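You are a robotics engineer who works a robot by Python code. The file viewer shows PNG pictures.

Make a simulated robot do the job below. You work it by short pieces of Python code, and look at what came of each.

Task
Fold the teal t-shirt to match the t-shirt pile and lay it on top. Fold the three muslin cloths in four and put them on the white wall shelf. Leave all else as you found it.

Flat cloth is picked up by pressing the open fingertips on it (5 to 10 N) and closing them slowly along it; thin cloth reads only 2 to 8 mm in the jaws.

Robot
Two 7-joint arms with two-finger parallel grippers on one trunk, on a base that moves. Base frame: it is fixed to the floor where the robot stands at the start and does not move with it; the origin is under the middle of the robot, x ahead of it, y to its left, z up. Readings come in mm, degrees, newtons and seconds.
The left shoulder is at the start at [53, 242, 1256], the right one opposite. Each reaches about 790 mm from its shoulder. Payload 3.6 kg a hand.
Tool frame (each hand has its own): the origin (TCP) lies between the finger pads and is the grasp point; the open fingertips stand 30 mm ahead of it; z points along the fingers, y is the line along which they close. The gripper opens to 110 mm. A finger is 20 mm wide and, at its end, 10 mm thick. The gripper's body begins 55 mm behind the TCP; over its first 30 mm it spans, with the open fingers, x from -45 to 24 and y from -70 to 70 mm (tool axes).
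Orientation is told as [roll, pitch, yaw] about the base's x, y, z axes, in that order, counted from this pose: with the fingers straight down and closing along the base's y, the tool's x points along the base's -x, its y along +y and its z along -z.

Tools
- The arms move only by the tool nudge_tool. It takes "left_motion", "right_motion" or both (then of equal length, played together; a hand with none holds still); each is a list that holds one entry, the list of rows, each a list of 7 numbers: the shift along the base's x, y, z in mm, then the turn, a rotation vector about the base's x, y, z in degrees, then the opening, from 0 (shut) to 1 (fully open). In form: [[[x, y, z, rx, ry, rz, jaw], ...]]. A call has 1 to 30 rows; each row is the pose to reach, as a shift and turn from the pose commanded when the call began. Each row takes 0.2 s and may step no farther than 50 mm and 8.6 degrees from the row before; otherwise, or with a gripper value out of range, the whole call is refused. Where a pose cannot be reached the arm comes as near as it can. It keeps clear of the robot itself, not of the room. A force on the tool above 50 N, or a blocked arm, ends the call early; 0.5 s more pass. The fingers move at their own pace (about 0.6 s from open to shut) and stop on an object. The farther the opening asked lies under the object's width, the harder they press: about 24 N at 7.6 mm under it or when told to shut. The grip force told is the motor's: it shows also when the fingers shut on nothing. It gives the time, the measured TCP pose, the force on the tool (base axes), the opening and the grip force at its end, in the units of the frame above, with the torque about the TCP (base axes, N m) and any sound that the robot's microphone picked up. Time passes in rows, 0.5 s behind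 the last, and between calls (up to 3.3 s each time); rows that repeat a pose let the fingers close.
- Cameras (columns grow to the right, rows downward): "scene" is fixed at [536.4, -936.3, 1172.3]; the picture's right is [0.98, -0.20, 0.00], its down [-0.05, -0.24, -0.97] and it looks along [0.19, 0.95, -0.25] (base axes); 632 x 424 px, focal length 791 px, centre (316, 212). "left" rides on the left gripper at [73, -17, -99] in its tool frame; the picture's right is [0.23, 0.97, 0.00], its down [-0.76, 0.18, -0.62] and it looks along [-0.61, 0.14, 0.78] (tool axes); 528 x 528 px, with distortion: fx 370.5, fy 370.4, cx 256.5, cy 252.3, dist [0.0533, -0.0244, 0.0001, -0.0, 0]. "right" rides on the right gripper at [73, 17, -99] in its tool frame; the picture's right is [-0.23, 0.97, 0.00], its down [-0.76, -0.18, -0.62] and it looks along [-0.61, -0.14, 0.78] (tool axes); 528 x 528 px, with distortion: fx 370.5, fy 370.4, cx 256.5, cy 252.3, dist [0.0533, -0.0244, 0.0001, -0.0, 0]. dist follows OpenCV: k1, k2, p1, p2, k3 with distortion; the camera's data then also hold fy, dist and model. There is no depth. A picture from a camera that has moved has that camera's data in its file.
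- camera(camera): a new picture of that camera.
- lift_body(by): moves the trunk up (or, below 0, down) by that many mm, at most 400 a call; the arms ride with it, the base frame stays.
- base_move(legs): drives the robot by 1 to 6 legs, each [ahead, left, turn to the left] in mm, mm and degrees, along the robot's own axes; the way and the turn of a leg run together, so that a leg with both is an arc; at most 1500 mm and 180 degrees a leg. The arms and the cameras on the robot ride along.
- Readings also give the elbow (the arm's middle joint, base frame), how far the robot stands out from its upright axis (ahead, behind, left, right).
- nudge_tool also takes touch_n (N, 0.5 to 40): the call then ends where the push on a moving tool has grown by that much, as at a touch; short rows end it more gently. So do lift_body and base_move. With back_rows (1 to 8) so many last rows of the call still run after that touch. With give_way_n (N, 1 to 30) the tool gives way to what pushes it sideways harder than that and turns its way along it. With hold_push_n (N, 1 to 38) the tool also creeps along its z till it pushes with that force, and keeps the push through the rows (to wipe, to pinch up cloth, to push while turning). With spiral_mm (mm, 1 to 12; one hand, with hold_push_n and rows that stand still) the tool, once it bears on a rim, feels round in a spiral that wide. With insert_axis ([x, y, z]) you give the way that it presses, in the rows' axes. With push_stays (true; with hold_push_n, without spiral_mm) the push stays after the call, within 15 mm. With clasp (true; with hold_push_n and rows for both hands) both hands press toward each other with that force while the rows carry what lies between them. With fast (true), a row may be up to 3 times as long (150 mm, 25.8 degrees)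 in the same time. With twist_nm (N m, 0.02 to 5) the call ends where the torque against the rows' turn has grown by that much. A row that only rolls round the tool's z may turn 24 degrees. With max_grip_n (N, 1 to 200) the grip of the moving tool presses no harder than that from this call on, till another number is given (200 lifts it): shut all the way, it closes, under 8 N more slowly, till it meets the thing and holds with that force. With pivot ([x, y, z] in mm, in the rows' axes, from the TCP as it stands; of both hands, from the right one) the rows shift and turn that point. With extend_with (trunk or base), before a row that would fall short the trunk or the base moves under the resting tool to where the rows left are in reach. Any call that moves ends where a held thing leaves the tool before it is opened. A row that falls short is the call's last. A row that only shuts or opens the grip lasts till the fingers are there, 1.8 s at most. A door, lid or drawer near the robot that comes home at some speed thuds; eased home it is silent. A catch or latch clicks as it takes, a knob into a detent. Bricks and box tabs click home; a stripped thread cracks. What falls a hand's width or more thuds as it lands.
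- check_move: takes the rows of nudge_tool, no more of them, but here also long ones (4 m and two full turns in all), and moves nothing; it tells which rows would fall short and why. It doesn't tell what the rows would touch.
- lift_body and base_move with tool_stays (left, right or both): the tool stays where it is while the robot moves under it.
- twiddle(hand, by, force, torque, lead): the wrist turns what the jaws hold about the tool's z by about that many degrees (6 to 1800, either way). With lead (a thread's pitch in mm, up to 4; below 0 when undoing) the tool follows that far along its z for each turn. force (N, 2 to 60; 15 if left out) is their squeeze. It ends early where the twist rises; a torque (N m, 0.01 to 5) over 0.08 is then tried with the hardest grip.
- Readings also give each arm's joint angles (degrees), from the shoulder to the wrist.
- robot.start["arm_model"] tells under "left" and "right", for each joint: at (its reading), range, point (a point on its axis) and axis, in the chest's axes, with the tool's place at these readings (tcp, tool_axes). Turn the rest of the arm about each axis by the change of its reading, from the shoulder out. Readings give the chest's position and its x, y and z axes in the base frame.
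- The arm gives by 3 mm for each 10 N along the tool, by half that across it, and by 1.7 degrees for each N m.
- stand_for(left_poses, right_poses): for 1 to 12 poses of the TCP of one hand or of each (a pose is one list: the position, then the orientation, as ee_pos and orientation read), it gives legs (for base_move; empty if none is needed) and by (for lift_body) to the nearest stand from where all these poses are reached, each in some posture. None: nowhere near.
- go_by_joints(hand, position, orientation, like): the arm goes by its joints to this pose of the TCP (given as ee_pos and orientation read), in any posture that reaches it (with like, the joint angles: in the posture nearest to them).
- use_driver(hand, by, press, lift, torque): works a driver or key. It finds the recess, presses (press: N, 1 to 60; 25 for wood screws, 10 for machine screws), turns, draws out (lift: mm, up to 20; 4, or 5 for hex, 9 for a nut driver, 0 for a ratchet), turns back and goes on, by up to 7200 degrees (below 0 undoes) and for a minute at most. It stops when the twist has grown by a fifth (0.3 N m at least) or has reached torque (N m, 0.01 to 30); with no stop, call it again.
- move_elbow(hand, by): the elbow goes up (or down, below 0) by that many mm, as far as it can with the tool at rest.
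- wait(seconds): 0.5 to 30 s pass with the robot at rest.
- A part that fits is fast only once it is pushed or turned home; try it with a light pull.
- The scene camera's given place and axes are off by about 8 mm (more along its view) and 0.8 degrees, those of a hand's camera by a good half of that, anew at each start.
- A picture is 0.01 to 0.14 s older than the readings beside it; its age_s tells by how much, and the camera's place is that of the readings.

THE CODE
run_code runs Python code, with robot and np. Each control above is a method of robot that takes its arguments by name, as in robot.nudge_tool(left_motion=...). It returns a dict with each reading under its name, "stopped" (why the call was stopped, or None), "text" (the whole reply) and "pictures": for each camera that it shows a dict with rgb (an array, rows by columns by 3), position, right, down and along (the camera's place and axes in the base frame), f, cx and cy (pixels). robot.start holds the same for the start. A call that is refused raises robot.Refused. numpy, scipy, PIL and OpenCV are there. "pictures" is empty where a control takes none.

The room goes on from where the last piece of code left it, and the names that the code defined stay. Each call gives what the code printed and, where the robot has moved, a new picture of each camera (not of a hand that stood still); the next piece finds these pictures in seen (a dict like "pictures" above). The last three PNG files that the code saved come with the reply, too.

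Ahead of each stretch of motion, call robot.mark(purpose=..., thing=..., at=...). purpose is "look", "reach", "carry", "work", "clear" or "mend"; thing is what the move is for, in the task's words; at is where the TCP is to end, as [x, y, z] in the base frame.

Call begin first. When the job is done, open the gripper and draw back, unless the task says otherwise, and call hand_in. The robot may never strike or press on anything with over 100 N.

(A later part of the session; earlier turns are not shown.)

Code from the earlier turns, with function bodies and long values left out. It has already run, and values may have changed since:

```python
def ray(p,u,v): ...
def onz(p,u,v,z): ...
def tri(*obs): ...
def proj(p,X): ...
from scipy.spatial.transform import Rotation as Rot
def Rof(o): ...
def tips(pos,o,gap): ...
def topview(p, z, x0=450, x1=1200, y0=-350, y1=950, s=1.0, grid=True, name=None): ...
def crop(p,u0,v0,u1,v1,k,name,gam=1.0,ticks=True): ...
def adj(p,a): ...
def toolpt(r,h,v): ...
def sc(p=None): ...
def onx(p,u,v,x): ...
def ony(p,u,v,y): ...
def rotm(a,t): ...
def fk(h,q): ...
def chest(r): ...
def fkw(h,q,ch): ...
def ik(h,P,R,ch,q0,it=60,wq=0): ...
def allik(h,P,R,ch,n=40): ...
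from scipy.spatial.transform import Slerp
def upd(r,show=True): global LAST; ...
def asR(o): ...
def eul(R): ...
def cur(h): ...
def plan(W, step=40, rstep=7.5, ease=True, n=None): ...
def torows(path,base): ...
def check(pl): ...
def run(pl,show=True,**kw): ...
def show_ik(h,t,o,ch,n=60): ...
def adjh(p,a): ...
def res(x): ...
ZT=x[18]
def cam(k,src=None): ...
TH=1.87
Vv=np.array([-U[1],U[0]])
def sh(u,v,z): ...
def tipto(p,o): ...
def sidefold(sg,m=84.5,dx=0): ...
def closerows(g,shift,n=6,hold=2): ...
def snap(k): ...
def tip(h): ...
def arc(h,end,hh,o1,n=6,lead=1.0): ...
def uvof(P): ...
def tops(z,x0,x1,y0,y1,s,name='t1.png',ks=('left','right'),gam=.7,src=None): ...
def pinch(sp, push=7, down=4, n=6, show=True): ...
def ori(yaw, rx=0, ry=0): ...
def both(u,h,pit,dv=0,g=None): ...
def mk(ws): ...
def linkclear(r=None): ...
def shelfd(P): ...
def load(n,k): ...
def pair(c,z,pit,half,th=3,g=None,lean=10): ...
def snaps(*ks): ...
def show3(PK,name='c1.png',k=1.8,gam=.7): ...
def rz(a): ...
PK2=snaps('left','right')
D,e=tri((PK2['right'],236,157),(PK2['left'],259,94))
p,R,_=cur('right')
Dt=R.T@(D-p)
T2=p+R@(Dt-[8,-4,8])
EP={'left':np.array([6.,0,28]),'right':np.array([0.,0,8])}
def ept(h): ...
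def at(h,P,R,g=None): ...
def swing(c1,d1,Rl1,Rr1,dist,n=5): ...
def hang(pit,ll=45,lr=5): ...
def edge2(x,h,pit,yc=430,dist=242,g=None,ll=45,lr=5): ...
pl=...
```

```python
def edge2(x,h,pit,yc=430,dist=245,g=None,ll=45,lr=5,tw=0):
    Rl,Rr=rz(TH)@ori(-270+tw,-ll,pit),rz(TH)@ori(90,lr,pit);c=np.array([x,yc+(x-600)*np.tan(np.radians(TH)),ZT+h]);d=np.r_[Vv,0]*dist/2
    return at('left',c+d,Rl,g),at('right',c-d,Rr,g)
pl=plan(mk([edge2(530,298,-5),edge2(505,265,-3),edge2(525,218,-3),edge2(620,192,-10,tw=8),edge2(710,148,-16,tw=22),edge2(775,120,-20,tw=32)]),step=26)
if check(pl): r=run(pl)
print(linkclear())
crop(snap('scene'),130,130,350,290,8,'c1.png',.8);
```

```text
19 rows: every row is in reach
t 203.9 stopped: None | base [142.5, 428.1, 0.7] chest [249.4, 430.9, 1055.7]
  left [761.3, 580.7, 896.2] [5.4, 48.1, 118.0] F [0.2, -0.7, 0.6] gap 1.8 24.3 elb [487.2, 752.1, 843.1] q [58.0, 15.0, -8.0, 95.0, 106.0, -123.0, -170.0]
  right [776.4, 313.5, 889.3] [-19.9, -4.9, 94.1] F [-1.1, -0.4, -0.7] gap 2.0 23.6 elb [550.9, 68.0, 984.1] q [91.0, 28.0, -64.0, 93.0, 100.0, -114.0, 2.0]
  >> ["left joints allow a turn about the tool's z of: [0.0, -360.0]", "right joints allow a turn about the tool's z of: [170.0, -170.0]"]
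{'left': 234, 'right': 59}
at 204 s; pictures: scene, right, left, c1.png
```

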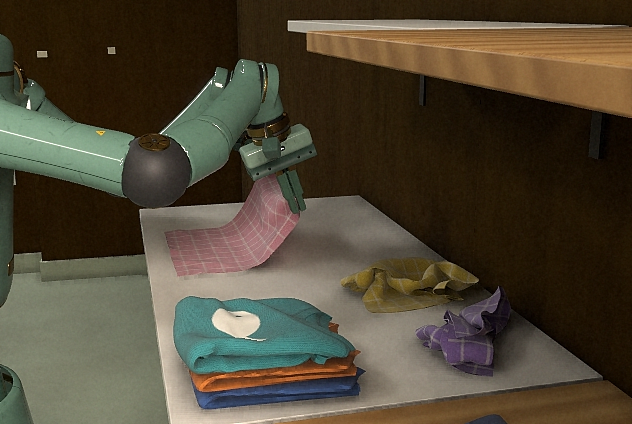

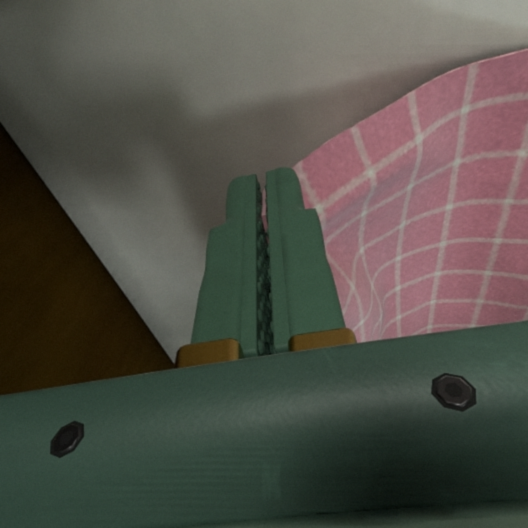

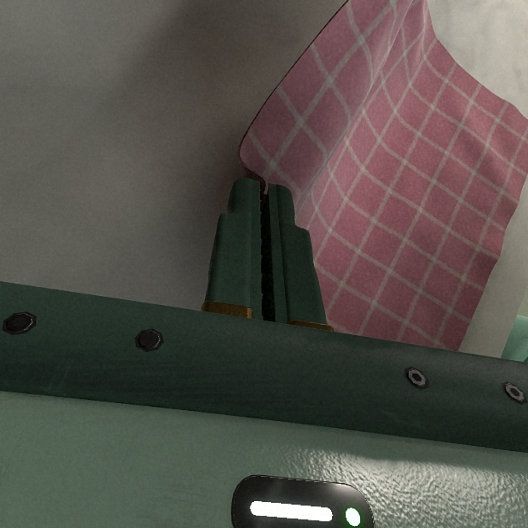

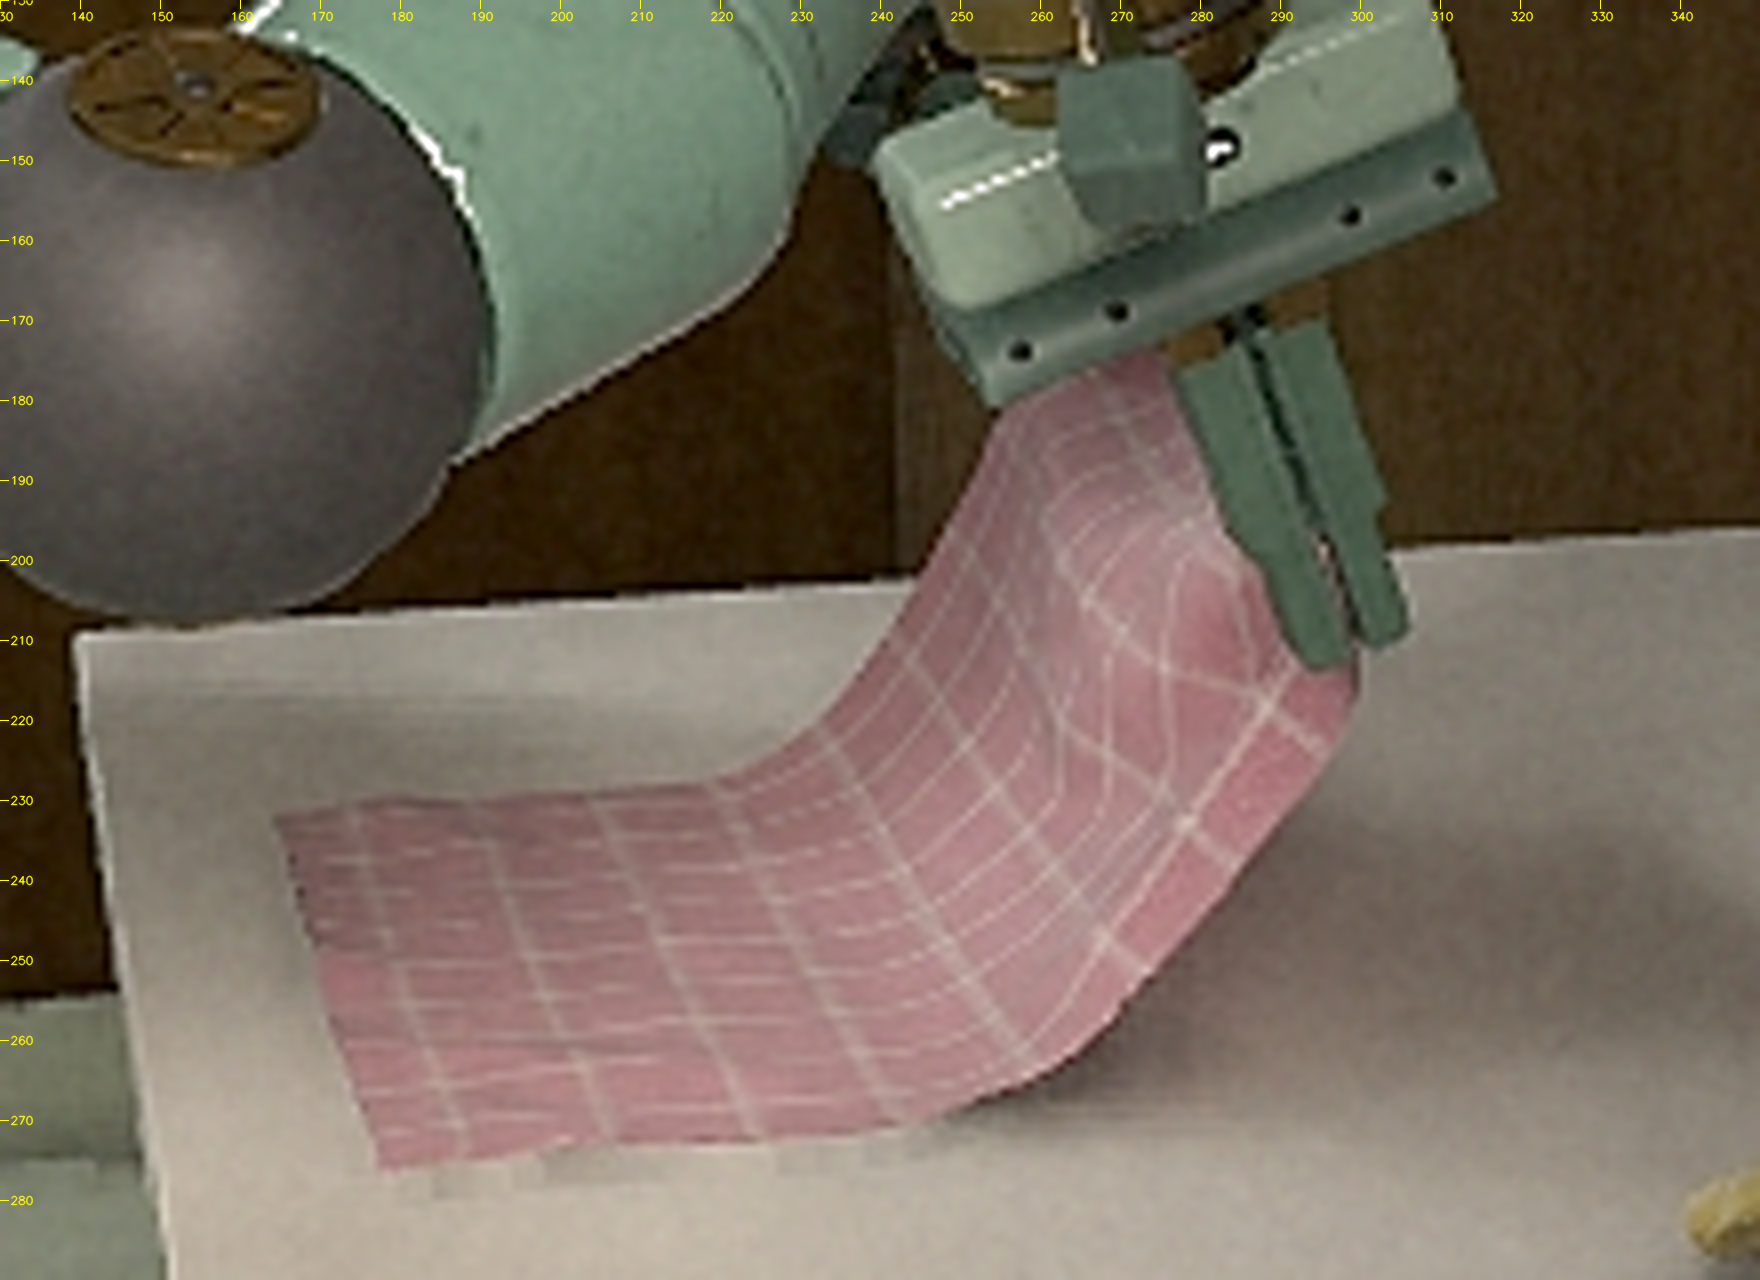

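```python
s_=cam('scene');print([onz(s_,*p,ZT+1).round().tolist() for p in[(177,276),(164,232.3),(240,271.3),(215,228.7)]])
print([onz(cam('left'),*p,ZT+1).round().tolist() for p in[(460,350),(502,255),(527,175),(527,121),(470,72)]],[onz(cam('right'),*p,ZT+1).round().tolist() for p in[(527,49),(480,60)]])
tops(ZT+1,540,780,270,600,3,ks=('left','scene'))
```

```text
[[582.0, 301.0, 764.0], [570.0, 568.0, 764.0], [684.0, 301.0, 764.0], [669.0, 572.0, 764.0]]
[[571.0, 521.0, 764.0], [571.0, 431.0, 764.0], [581.0, 352.0, 764.0], [604.0, 305.0, 764.0], [673.0, 302.0, 764.0]] [[699.0, 308.0, 764.0], [716.0, 311.0, 764.0]]
at 204 s; pictures: t1.png
```

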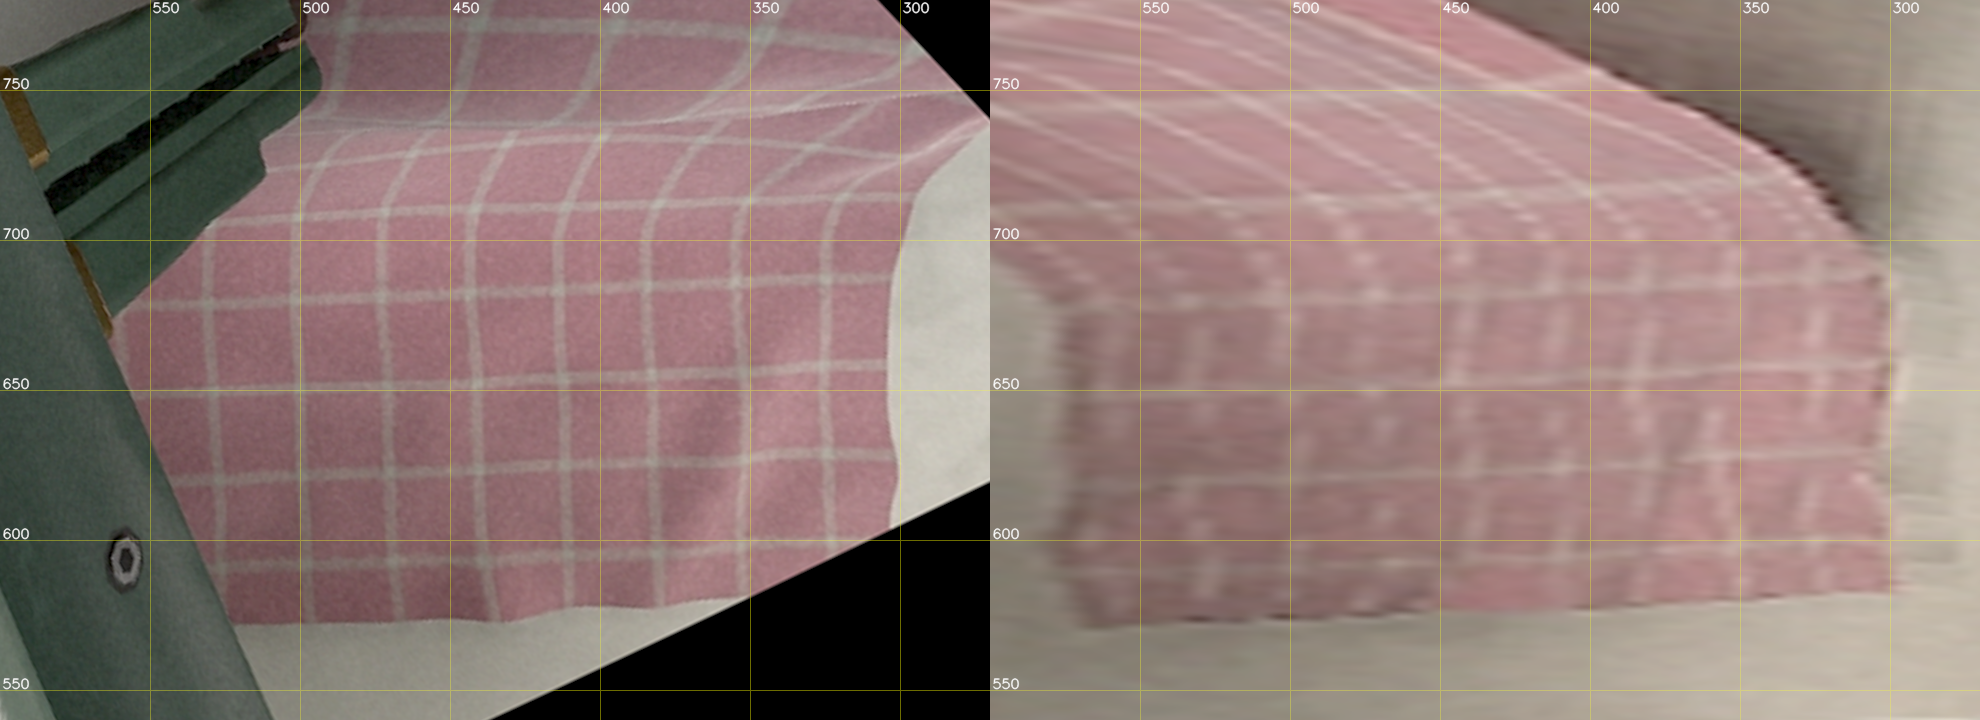

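```python
def e2(xl,yl,hl,pl_,xr,yr,hr,pr,ll=35,lr=5,tw=0,g=None):
    return at('left',[xl,yl,ZT+hl],rz(TH)@ori(-270+tw,-ll,pl_),g),at('right',[xr,yr,ZT+hr],rz(TH)@ori(90,lr,pr),g)
robot.mark(purpose='work',thing='pink muslin cloth, fold in half',at=[560,565,800])
W=mk([e2(716,556,132,-20,725,313,138,-24,42,tw=18),e2(655,554,116,-25,665,312,124,-33,38,tw=5),e2(603,552,72,-30,614,311,84,-43),e2(574,551,18,-35,586,310,30,-50)])
pl=plan(W,step=20,rstep=5)
if check(pl):
    n=len(pl['left']);r=run({h:p[:n*6//10] for h,p in pl.items()})
    if not r['stopped'] and min(r['left_elbow'][2],r['right_elbow'][2])>835: r=run({h:p[n*6//10:] for h,p in pl.items()})
crop(snap('scene'),130,170,350,300,8,'c1.png',.8);
```

```text
15 rows: left hand would fall short: row 11, 12, 13, 14, 15 (row 11: joint 6, 7 at its end (1 is at the shoulder); short by 17.0 mm and 2.0 degrees; the last pose is in reach with the trunk moved by 50.0 mm; with extend_with the robot looks for a place from which the rows are in reach)
right hand would fall short: row 11, 12, 13, 14, 15 (row 11: joint 4 at its end (1 is at the shoulder); short by 4.0 mm and 1.0 degrees; the last pose is in reach with the trunk moved by 50.0 mm; with extend_with the robot looks for a place from which the rows are in reach)
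at 204 s; pictures: scene, c1.png
```

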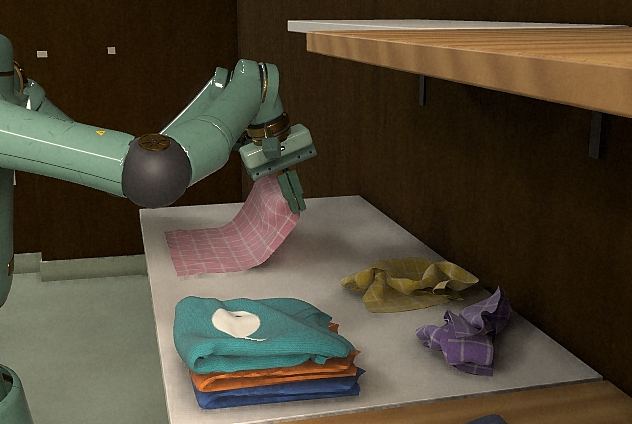

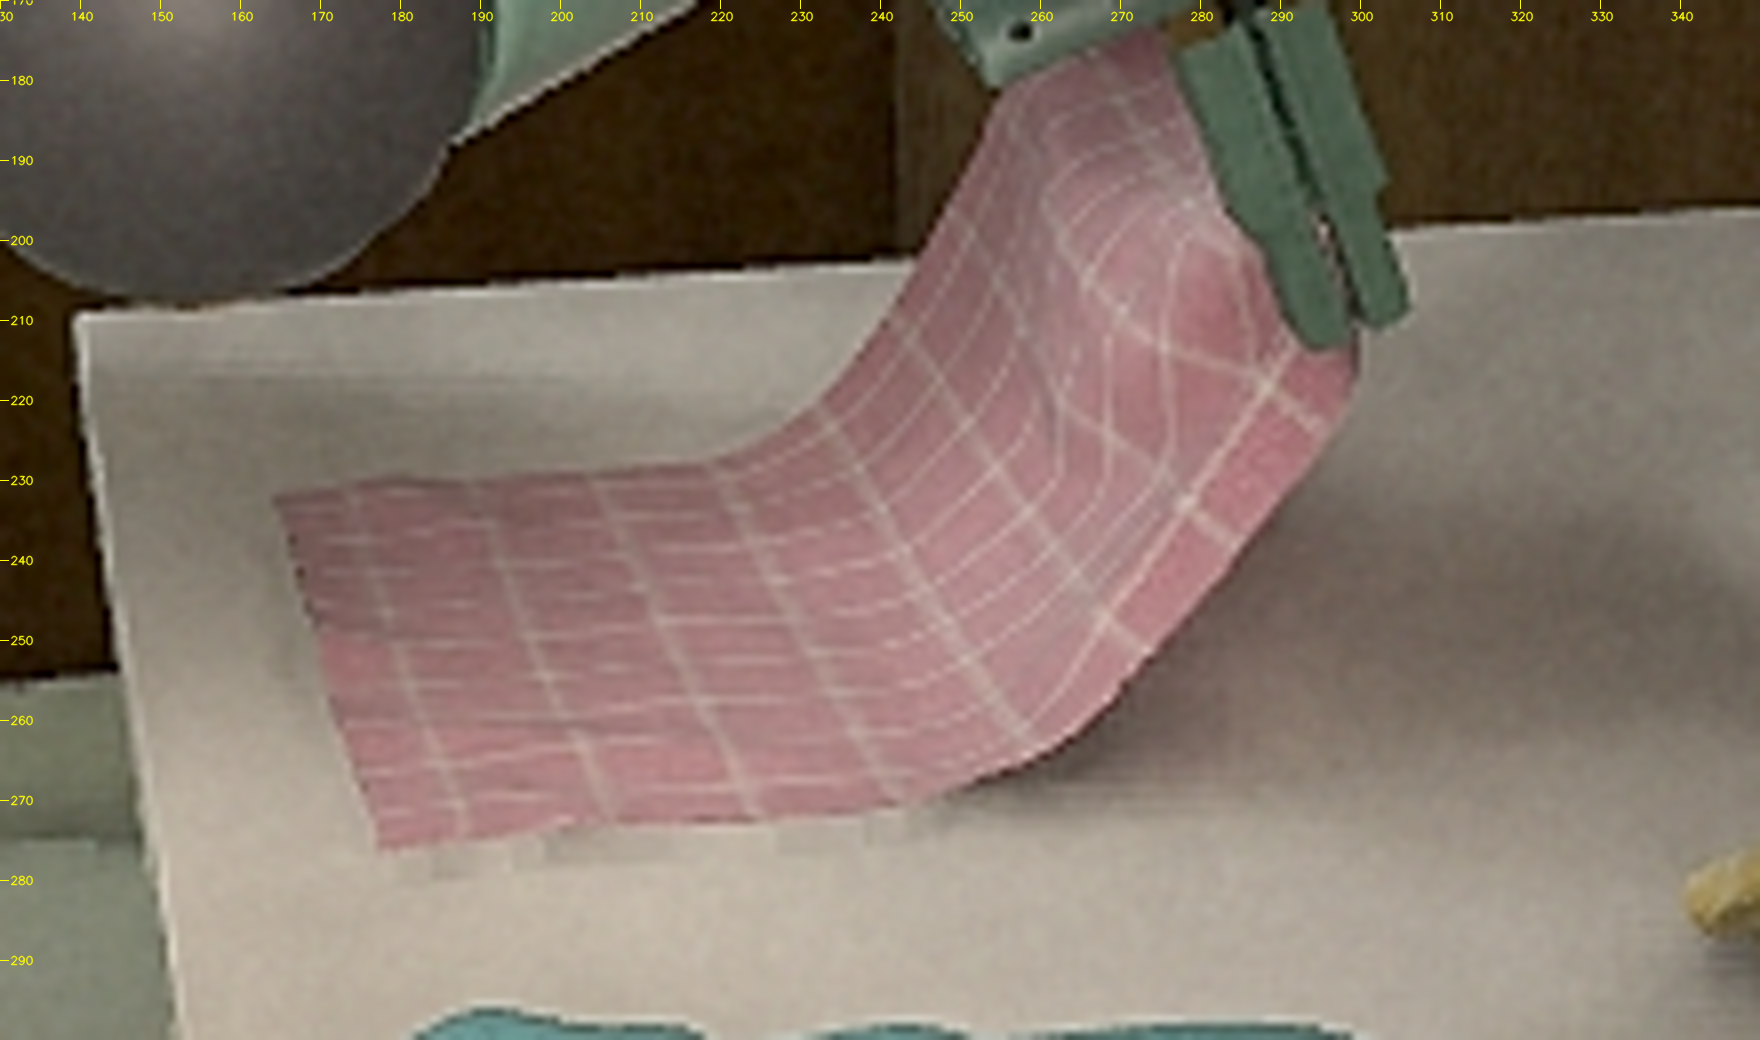

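```python
for dx in(60,90):
  for tw,ll,pl_ in((10,35,-35),(25,30,-30),(30,25,-25)):
    W=mk([e2(716+dx,556,132,-20,725+dx,313,138,-24,42,tw=32),e2(655+dx,554,116,-23,665+dx,312,124,-33,(42+ll)/2,tw=(tw+32)/2),e2(603+dx,552,72,pl_,614+dx,311,84,-43,ll,tw=tw),e2(574+dx,551,18,pl_,586+dx,310,30,-50,ll,tw=tw),e2(550+dx,560,35,pl_,560+dx,308,50,-48,ll,tw=tw)])
    print(dx,tw,ll,end=' ');check(plan(W,step=20,rstep=5))
```

```text
60 10 35 15 rows: left hand would fall short: row 8, 9, 10, 11, 12, 13, 14, 15 (row 8: joint 6, 7 at its end (1 is at the shoulder); short by 5.0 mm and 1.0 degrees; another posture of the arm reaches the last pose; with extend_with the robot looks for a place from which the rows are in reach)
60 25 30 14 rows: every row is in reach
60 30 25 14 rows: every row is in reach
90 10 35 16 rows: left hand would fall short: row 9, 10, 11, 12, 13, 14, 15, 16 (row 9: joint 6, 7 at its end (1 is at the shoulder); short by 17.0 mm and 5.0 degrees; another posture of the arm reaches the last pose; with extend_with the robot looks for a place from which the rows are in reach)
90 25 30 15 rows: every row is in reach
90 30 25 15 rows: every row is in reach
at 204 s; pictures: scene
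```

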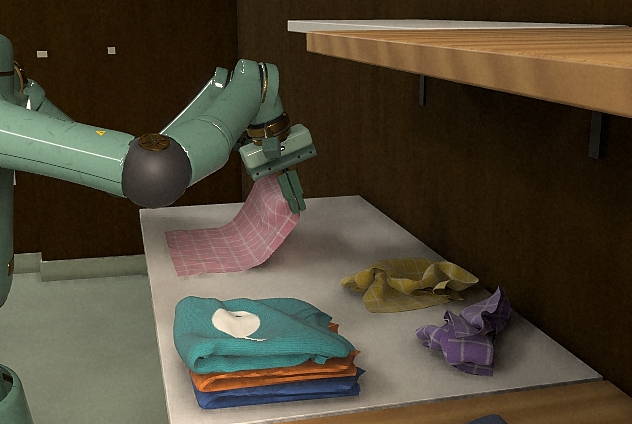

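```python
r=upd(robot.base_move(legs=[[-60,0,0]]),False)
W=mk([e2(690,555,128,-22,699,313,134,-26,40,tw=30),e2(650,554,112,-24,660,312,120,-34,36,tw=28),e2(603,552,72,-30,614,311,84,-43,30,tw=25),e2(574,551,18,-30,586,310,30,-50,30,tw=25)])
pl=plan(W,step=18,rstep=5)
if check(pl):
    n=len(pl['left']);r=run({h:p[:n*6//10] for h,p in pl.items()})
    if not r['stopped'] and min(r['left_elbow'][2],r['right_elbow'][2])>835: r=run({h:p[n*6//10:] for h,p in pl.items()})
crop(snap('scene'),130,170,350,300,8,'c1.png',.8);
```

```text
13 rows: every row is in reach
t 207.3 stopped: None | base [83.5, 431.0, 0.5] chest [188.9, 430.6, 1055.8]
  left [608.6, 571.6, 870.4] [-14.9, 39.2, 104.8] F [0.2, -0.6, 0.8] gap 1.8 23.9 elb [363.9, 777.1, 802.1] q [44.0, 21.0, -14.0, 126.0, 96.0, -125.0, -162.0]
  right [626.1, 310.8, 870.0] [-39.5, -3.9, 95.0] F [-1.2, -0.7, -0.9] gap 2.0 24.2 elb [449.0, 15.0, 948.1] q [81.0, 39.0, -69.0, 128.0, 76.0, -112.0, 21.0]
  >> ["left joints allow a turn about the tool's z of: [10.0, -330.0]", "right joints allow a turn about the tool's z of: [200.0, -200.0]"]
at 207 s; pictures: scene, right, left, c1.png
```

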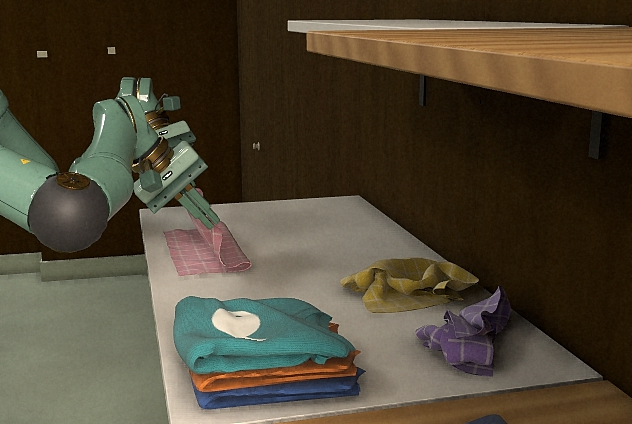

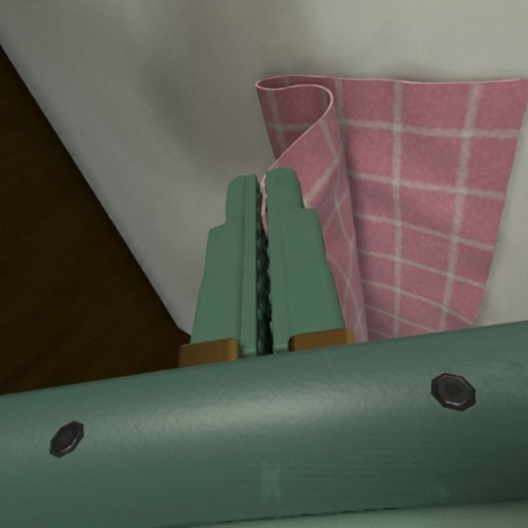

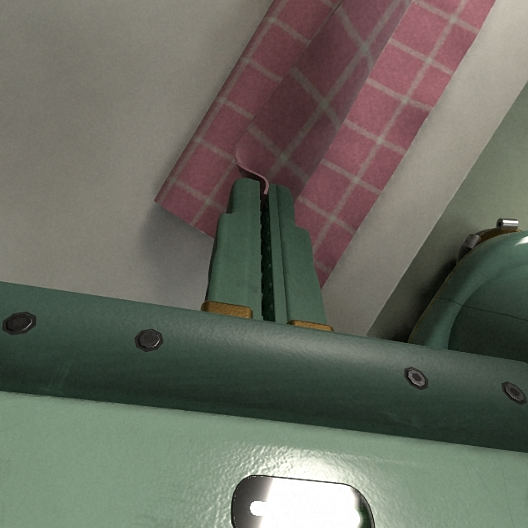

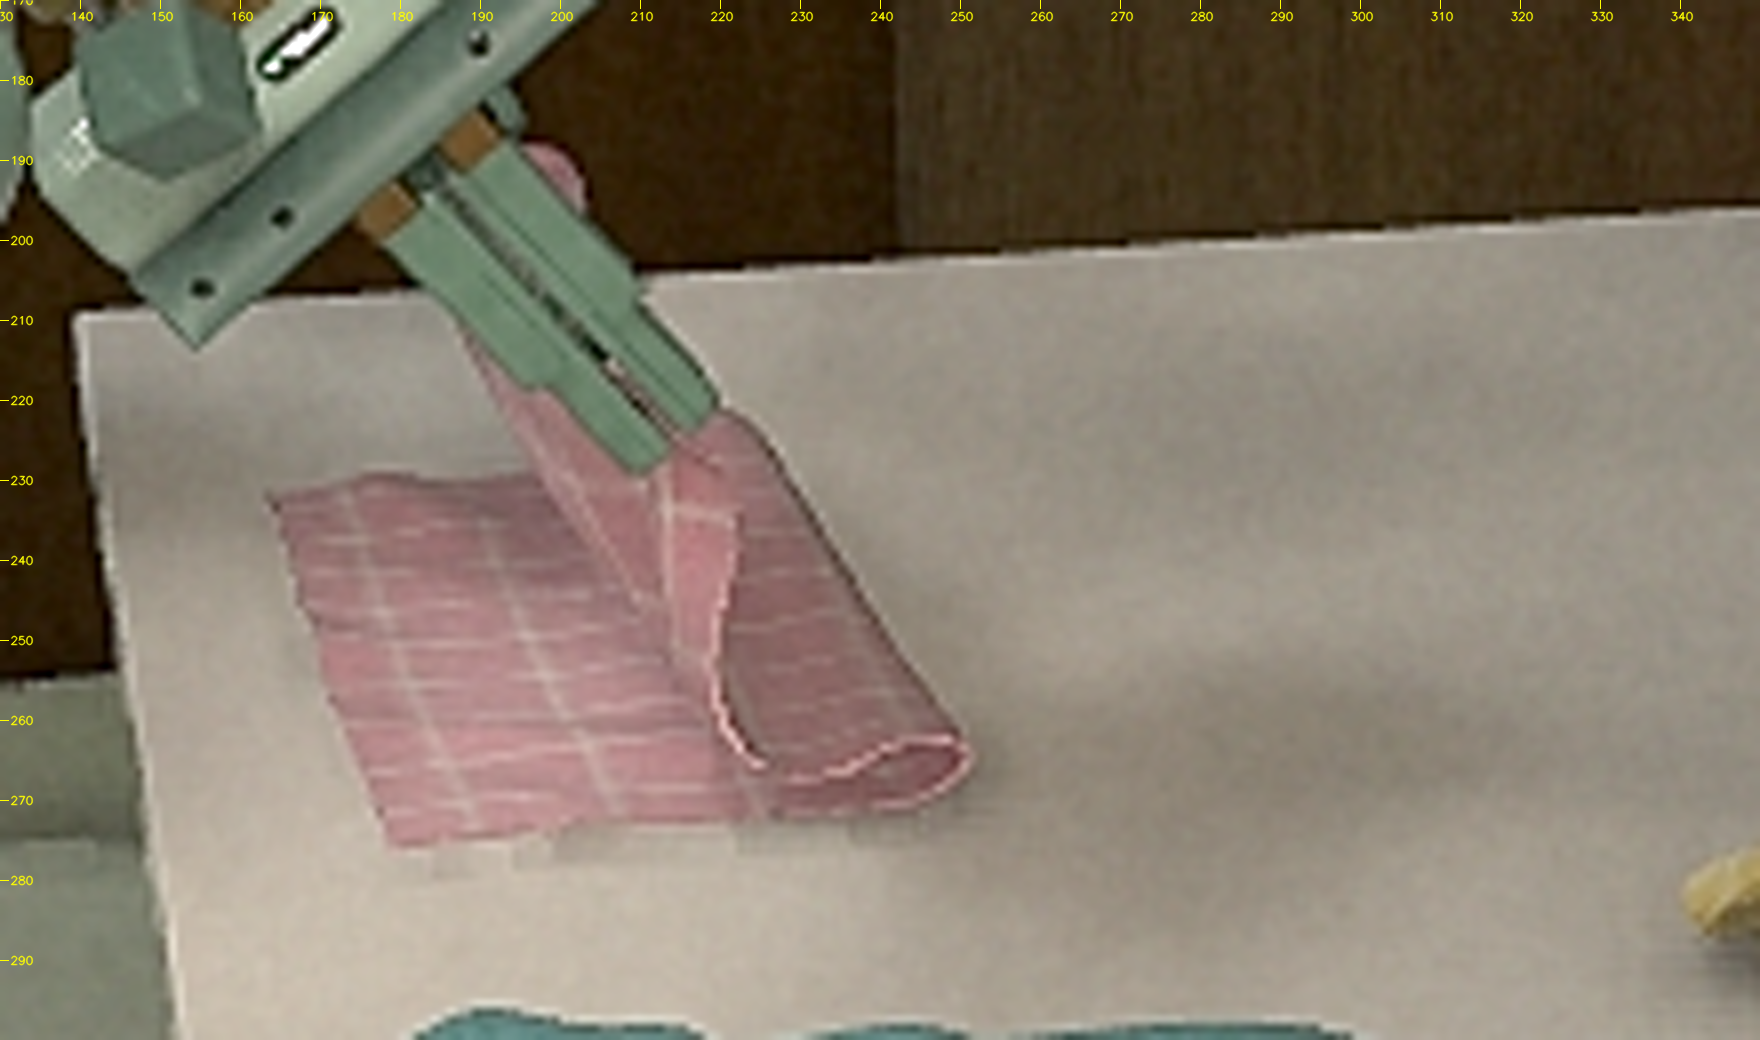

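```python
robot.mark(purpose='mend',thing='pink muslin cloth, set the fold in the middle',at=[560,565,800])
W=mk([e2(675,554,112,-26,685,312,116,-34,34,tw=30),e2(712,555,126,-22,722,313,130,-28,36,tw=34),e2(690,555,112,-24,699,313,118,-32,34,tw=32),e2(635,553,66,-28,645,312,74,-42,30,tw=27),e2(592,551,30,-30,603,310,40,-48,30,tw=25),e2(575,551,18,-30,587,310,30,-50,30,tw=25)])
pl=plan(W,step=20,rstep=5)
if check(pl): r=run(pl)
crop(snap('scene'),130,170,350,300,8,'c1.png',.8);
```

```text
16 rows: every row is in reach
t 211.2 stopped: None | base [83.5, 431.0, 0.5] chest [188.7, 430.6, 1056.3]
  left [561.0, 569.1, 798.0] [-19.9, 37.0, 101.9] F [0.7, -0.4, 0.7] gap 1.8 23.9 elb [295.0, 838.9, 801.1] q [31.0, 34.0, -25.0, 134.0, 74.0, -98.0, -172.0]
  right [581.3, 309.1, 798.2] [-49.6, -3.1, 95.5] F [-1.2, -0.8, -0.7] gap 2.0 24.1 elb [403.0, 3.0, 889.9] q [66.0, 42.0, -78.0, 136.0, 43.0, -107.0, 25.0]
  >> ["left joints allow a turn about the tool's z of: [0.0, -320.0]", "right joints allow a turn about the tool's z of: [210.0, -250.0]"]
at 211 s; pictures: scene, right, left, c1.png
```

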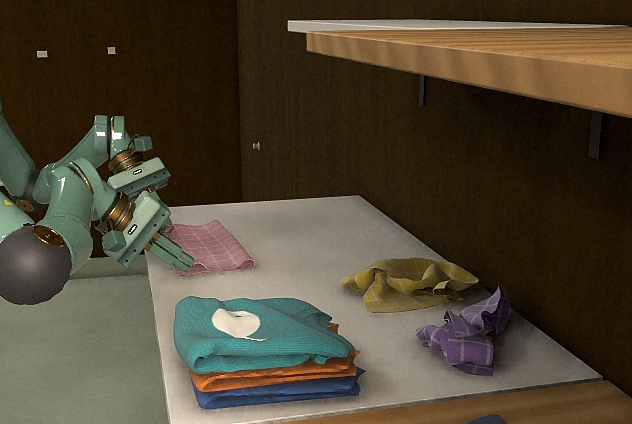

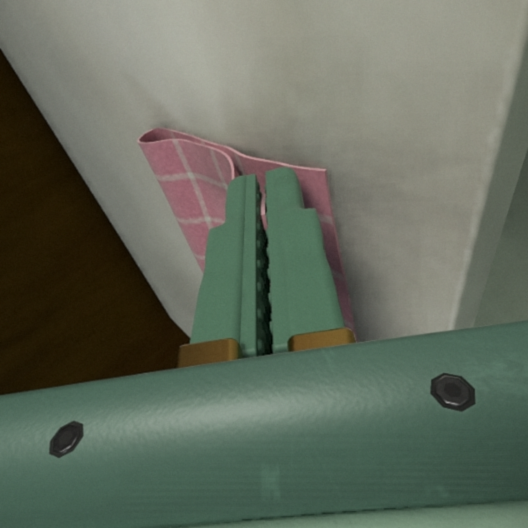

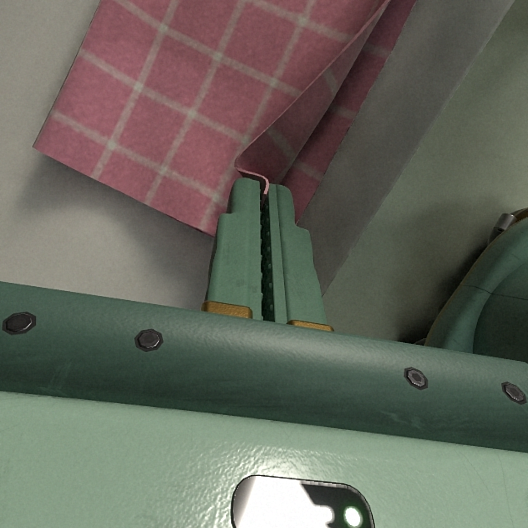

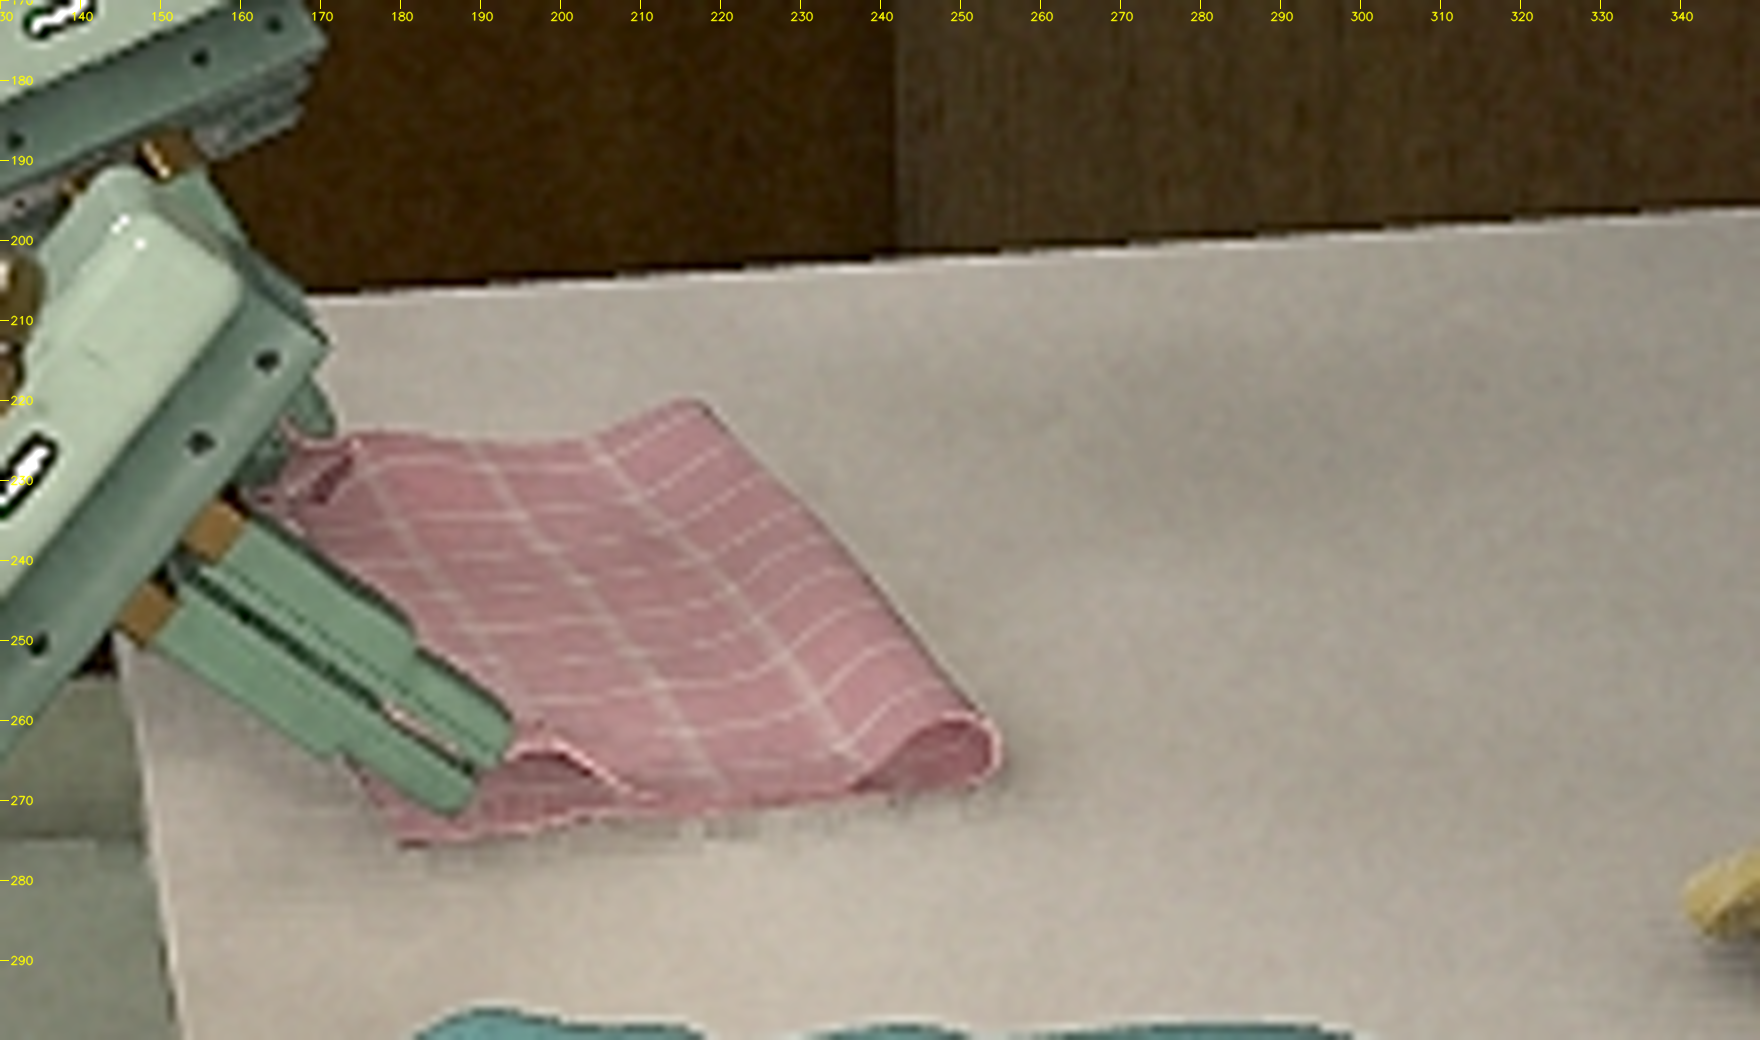

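```python
cl,cr,s_=cam('left'),cam('right'),cam('scene')
print('fold L',tri((cl,33,148),(s_,218.5,221.5)),'fold R',tri((cr,138,142),(s_,255,263)))
print('bottom R',onz(cr,327,169,ZT+1).round(),'bottom edge',[onz(cl,*p,ZT+1).round().tolist() for p in[(302,232),(355,120),(416,0)]],'side',[onz(cl,*p,ZT+3).round().tolist() for p in[(215,236),(120,190)]])
print(ept('left').round(),ept('right').round())
tops(ZT+3,540,740,400,620,4,ks=('left',))
```

```text
fold L (array([676.9, 588.4, 772.7]), [1.2, 1.2]) fold R (array([712.7, 320. , 774.8]), [4.4, 4.4])
bottom R [586. 302. 764.] bottom edge [[553.0, 552.0, 764.0], [561.0, 500.0, 764.0], [568.0, 445.0, 764.0]] side [[584.0, 575.0, 766.0], [634.0, 582.0, 766.0]]
[575. 551. 781.] [587. 310. 793.]
at 211 s; pictures: t1.png
```

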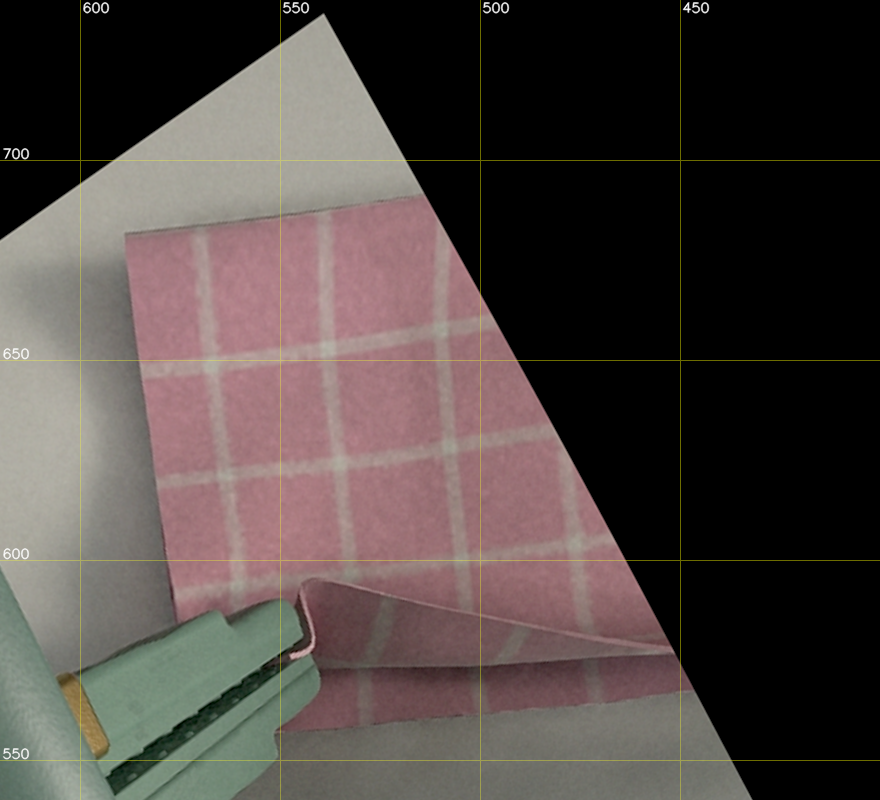

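```python
robot.mark(purpose='clear',thing='pink muslin cloth',at=[560,560,900])
w=[e2(574,551,19,-30,586,310,31,-50,30,tw=28,g=14),e2(548,556,19,-27,562,309,33,-45,28,tw=34,g=16),e2(528,560,30,-22,545,306,48,-36,24,tw=45,g=20),e2(560,555,120,-8,565,305,135,-12,12,tw=75,g=32)]
pa=plan(mk(w[:1]),n=3,ease=False);pb=plan(mk(w),step=16,rstep=7)
pl={h:pa[h]+pb[h][1:] for h in pa}
if check(pl): r=run(pl)
crop(snap('scene'),130,170,350,300,8,'c1.png',.8);
```

```text
15 rows: every row is in reach
t 215.3 stopped: None | base [83.5, 431.0, 0.5] chest [189.0, 430.6, 1055.6]
  left [550.0, 562.2, 909.2] [9.6, 10.9, 166.8] F [-0.1, -0.2, 0.0] gap 31.0 0.0 elb [448.9, 850.0, 964.0] q [84.0, 38.0, -54.0, 126.0, 128.0, -131.0, -69.0]
  right [563.2, 303.1, 904.6] [-12.3, -5.0, 93.1] F [-0.7, -0.3, -0.2] gap 31.8 0.0 elb [466.0, 16.0, 997.9] q [93.0, 39.0, -66.0, 125.0, 123.0, -127.0, 34.0]
  >> ["left joints allow a turn about the tool's z of: [120.0, -260.0]", "right joints allow a turn about the tool's z of: [150.0, -230.0]"]
at 215 s; pictures: scene, right, left, c1.png
```

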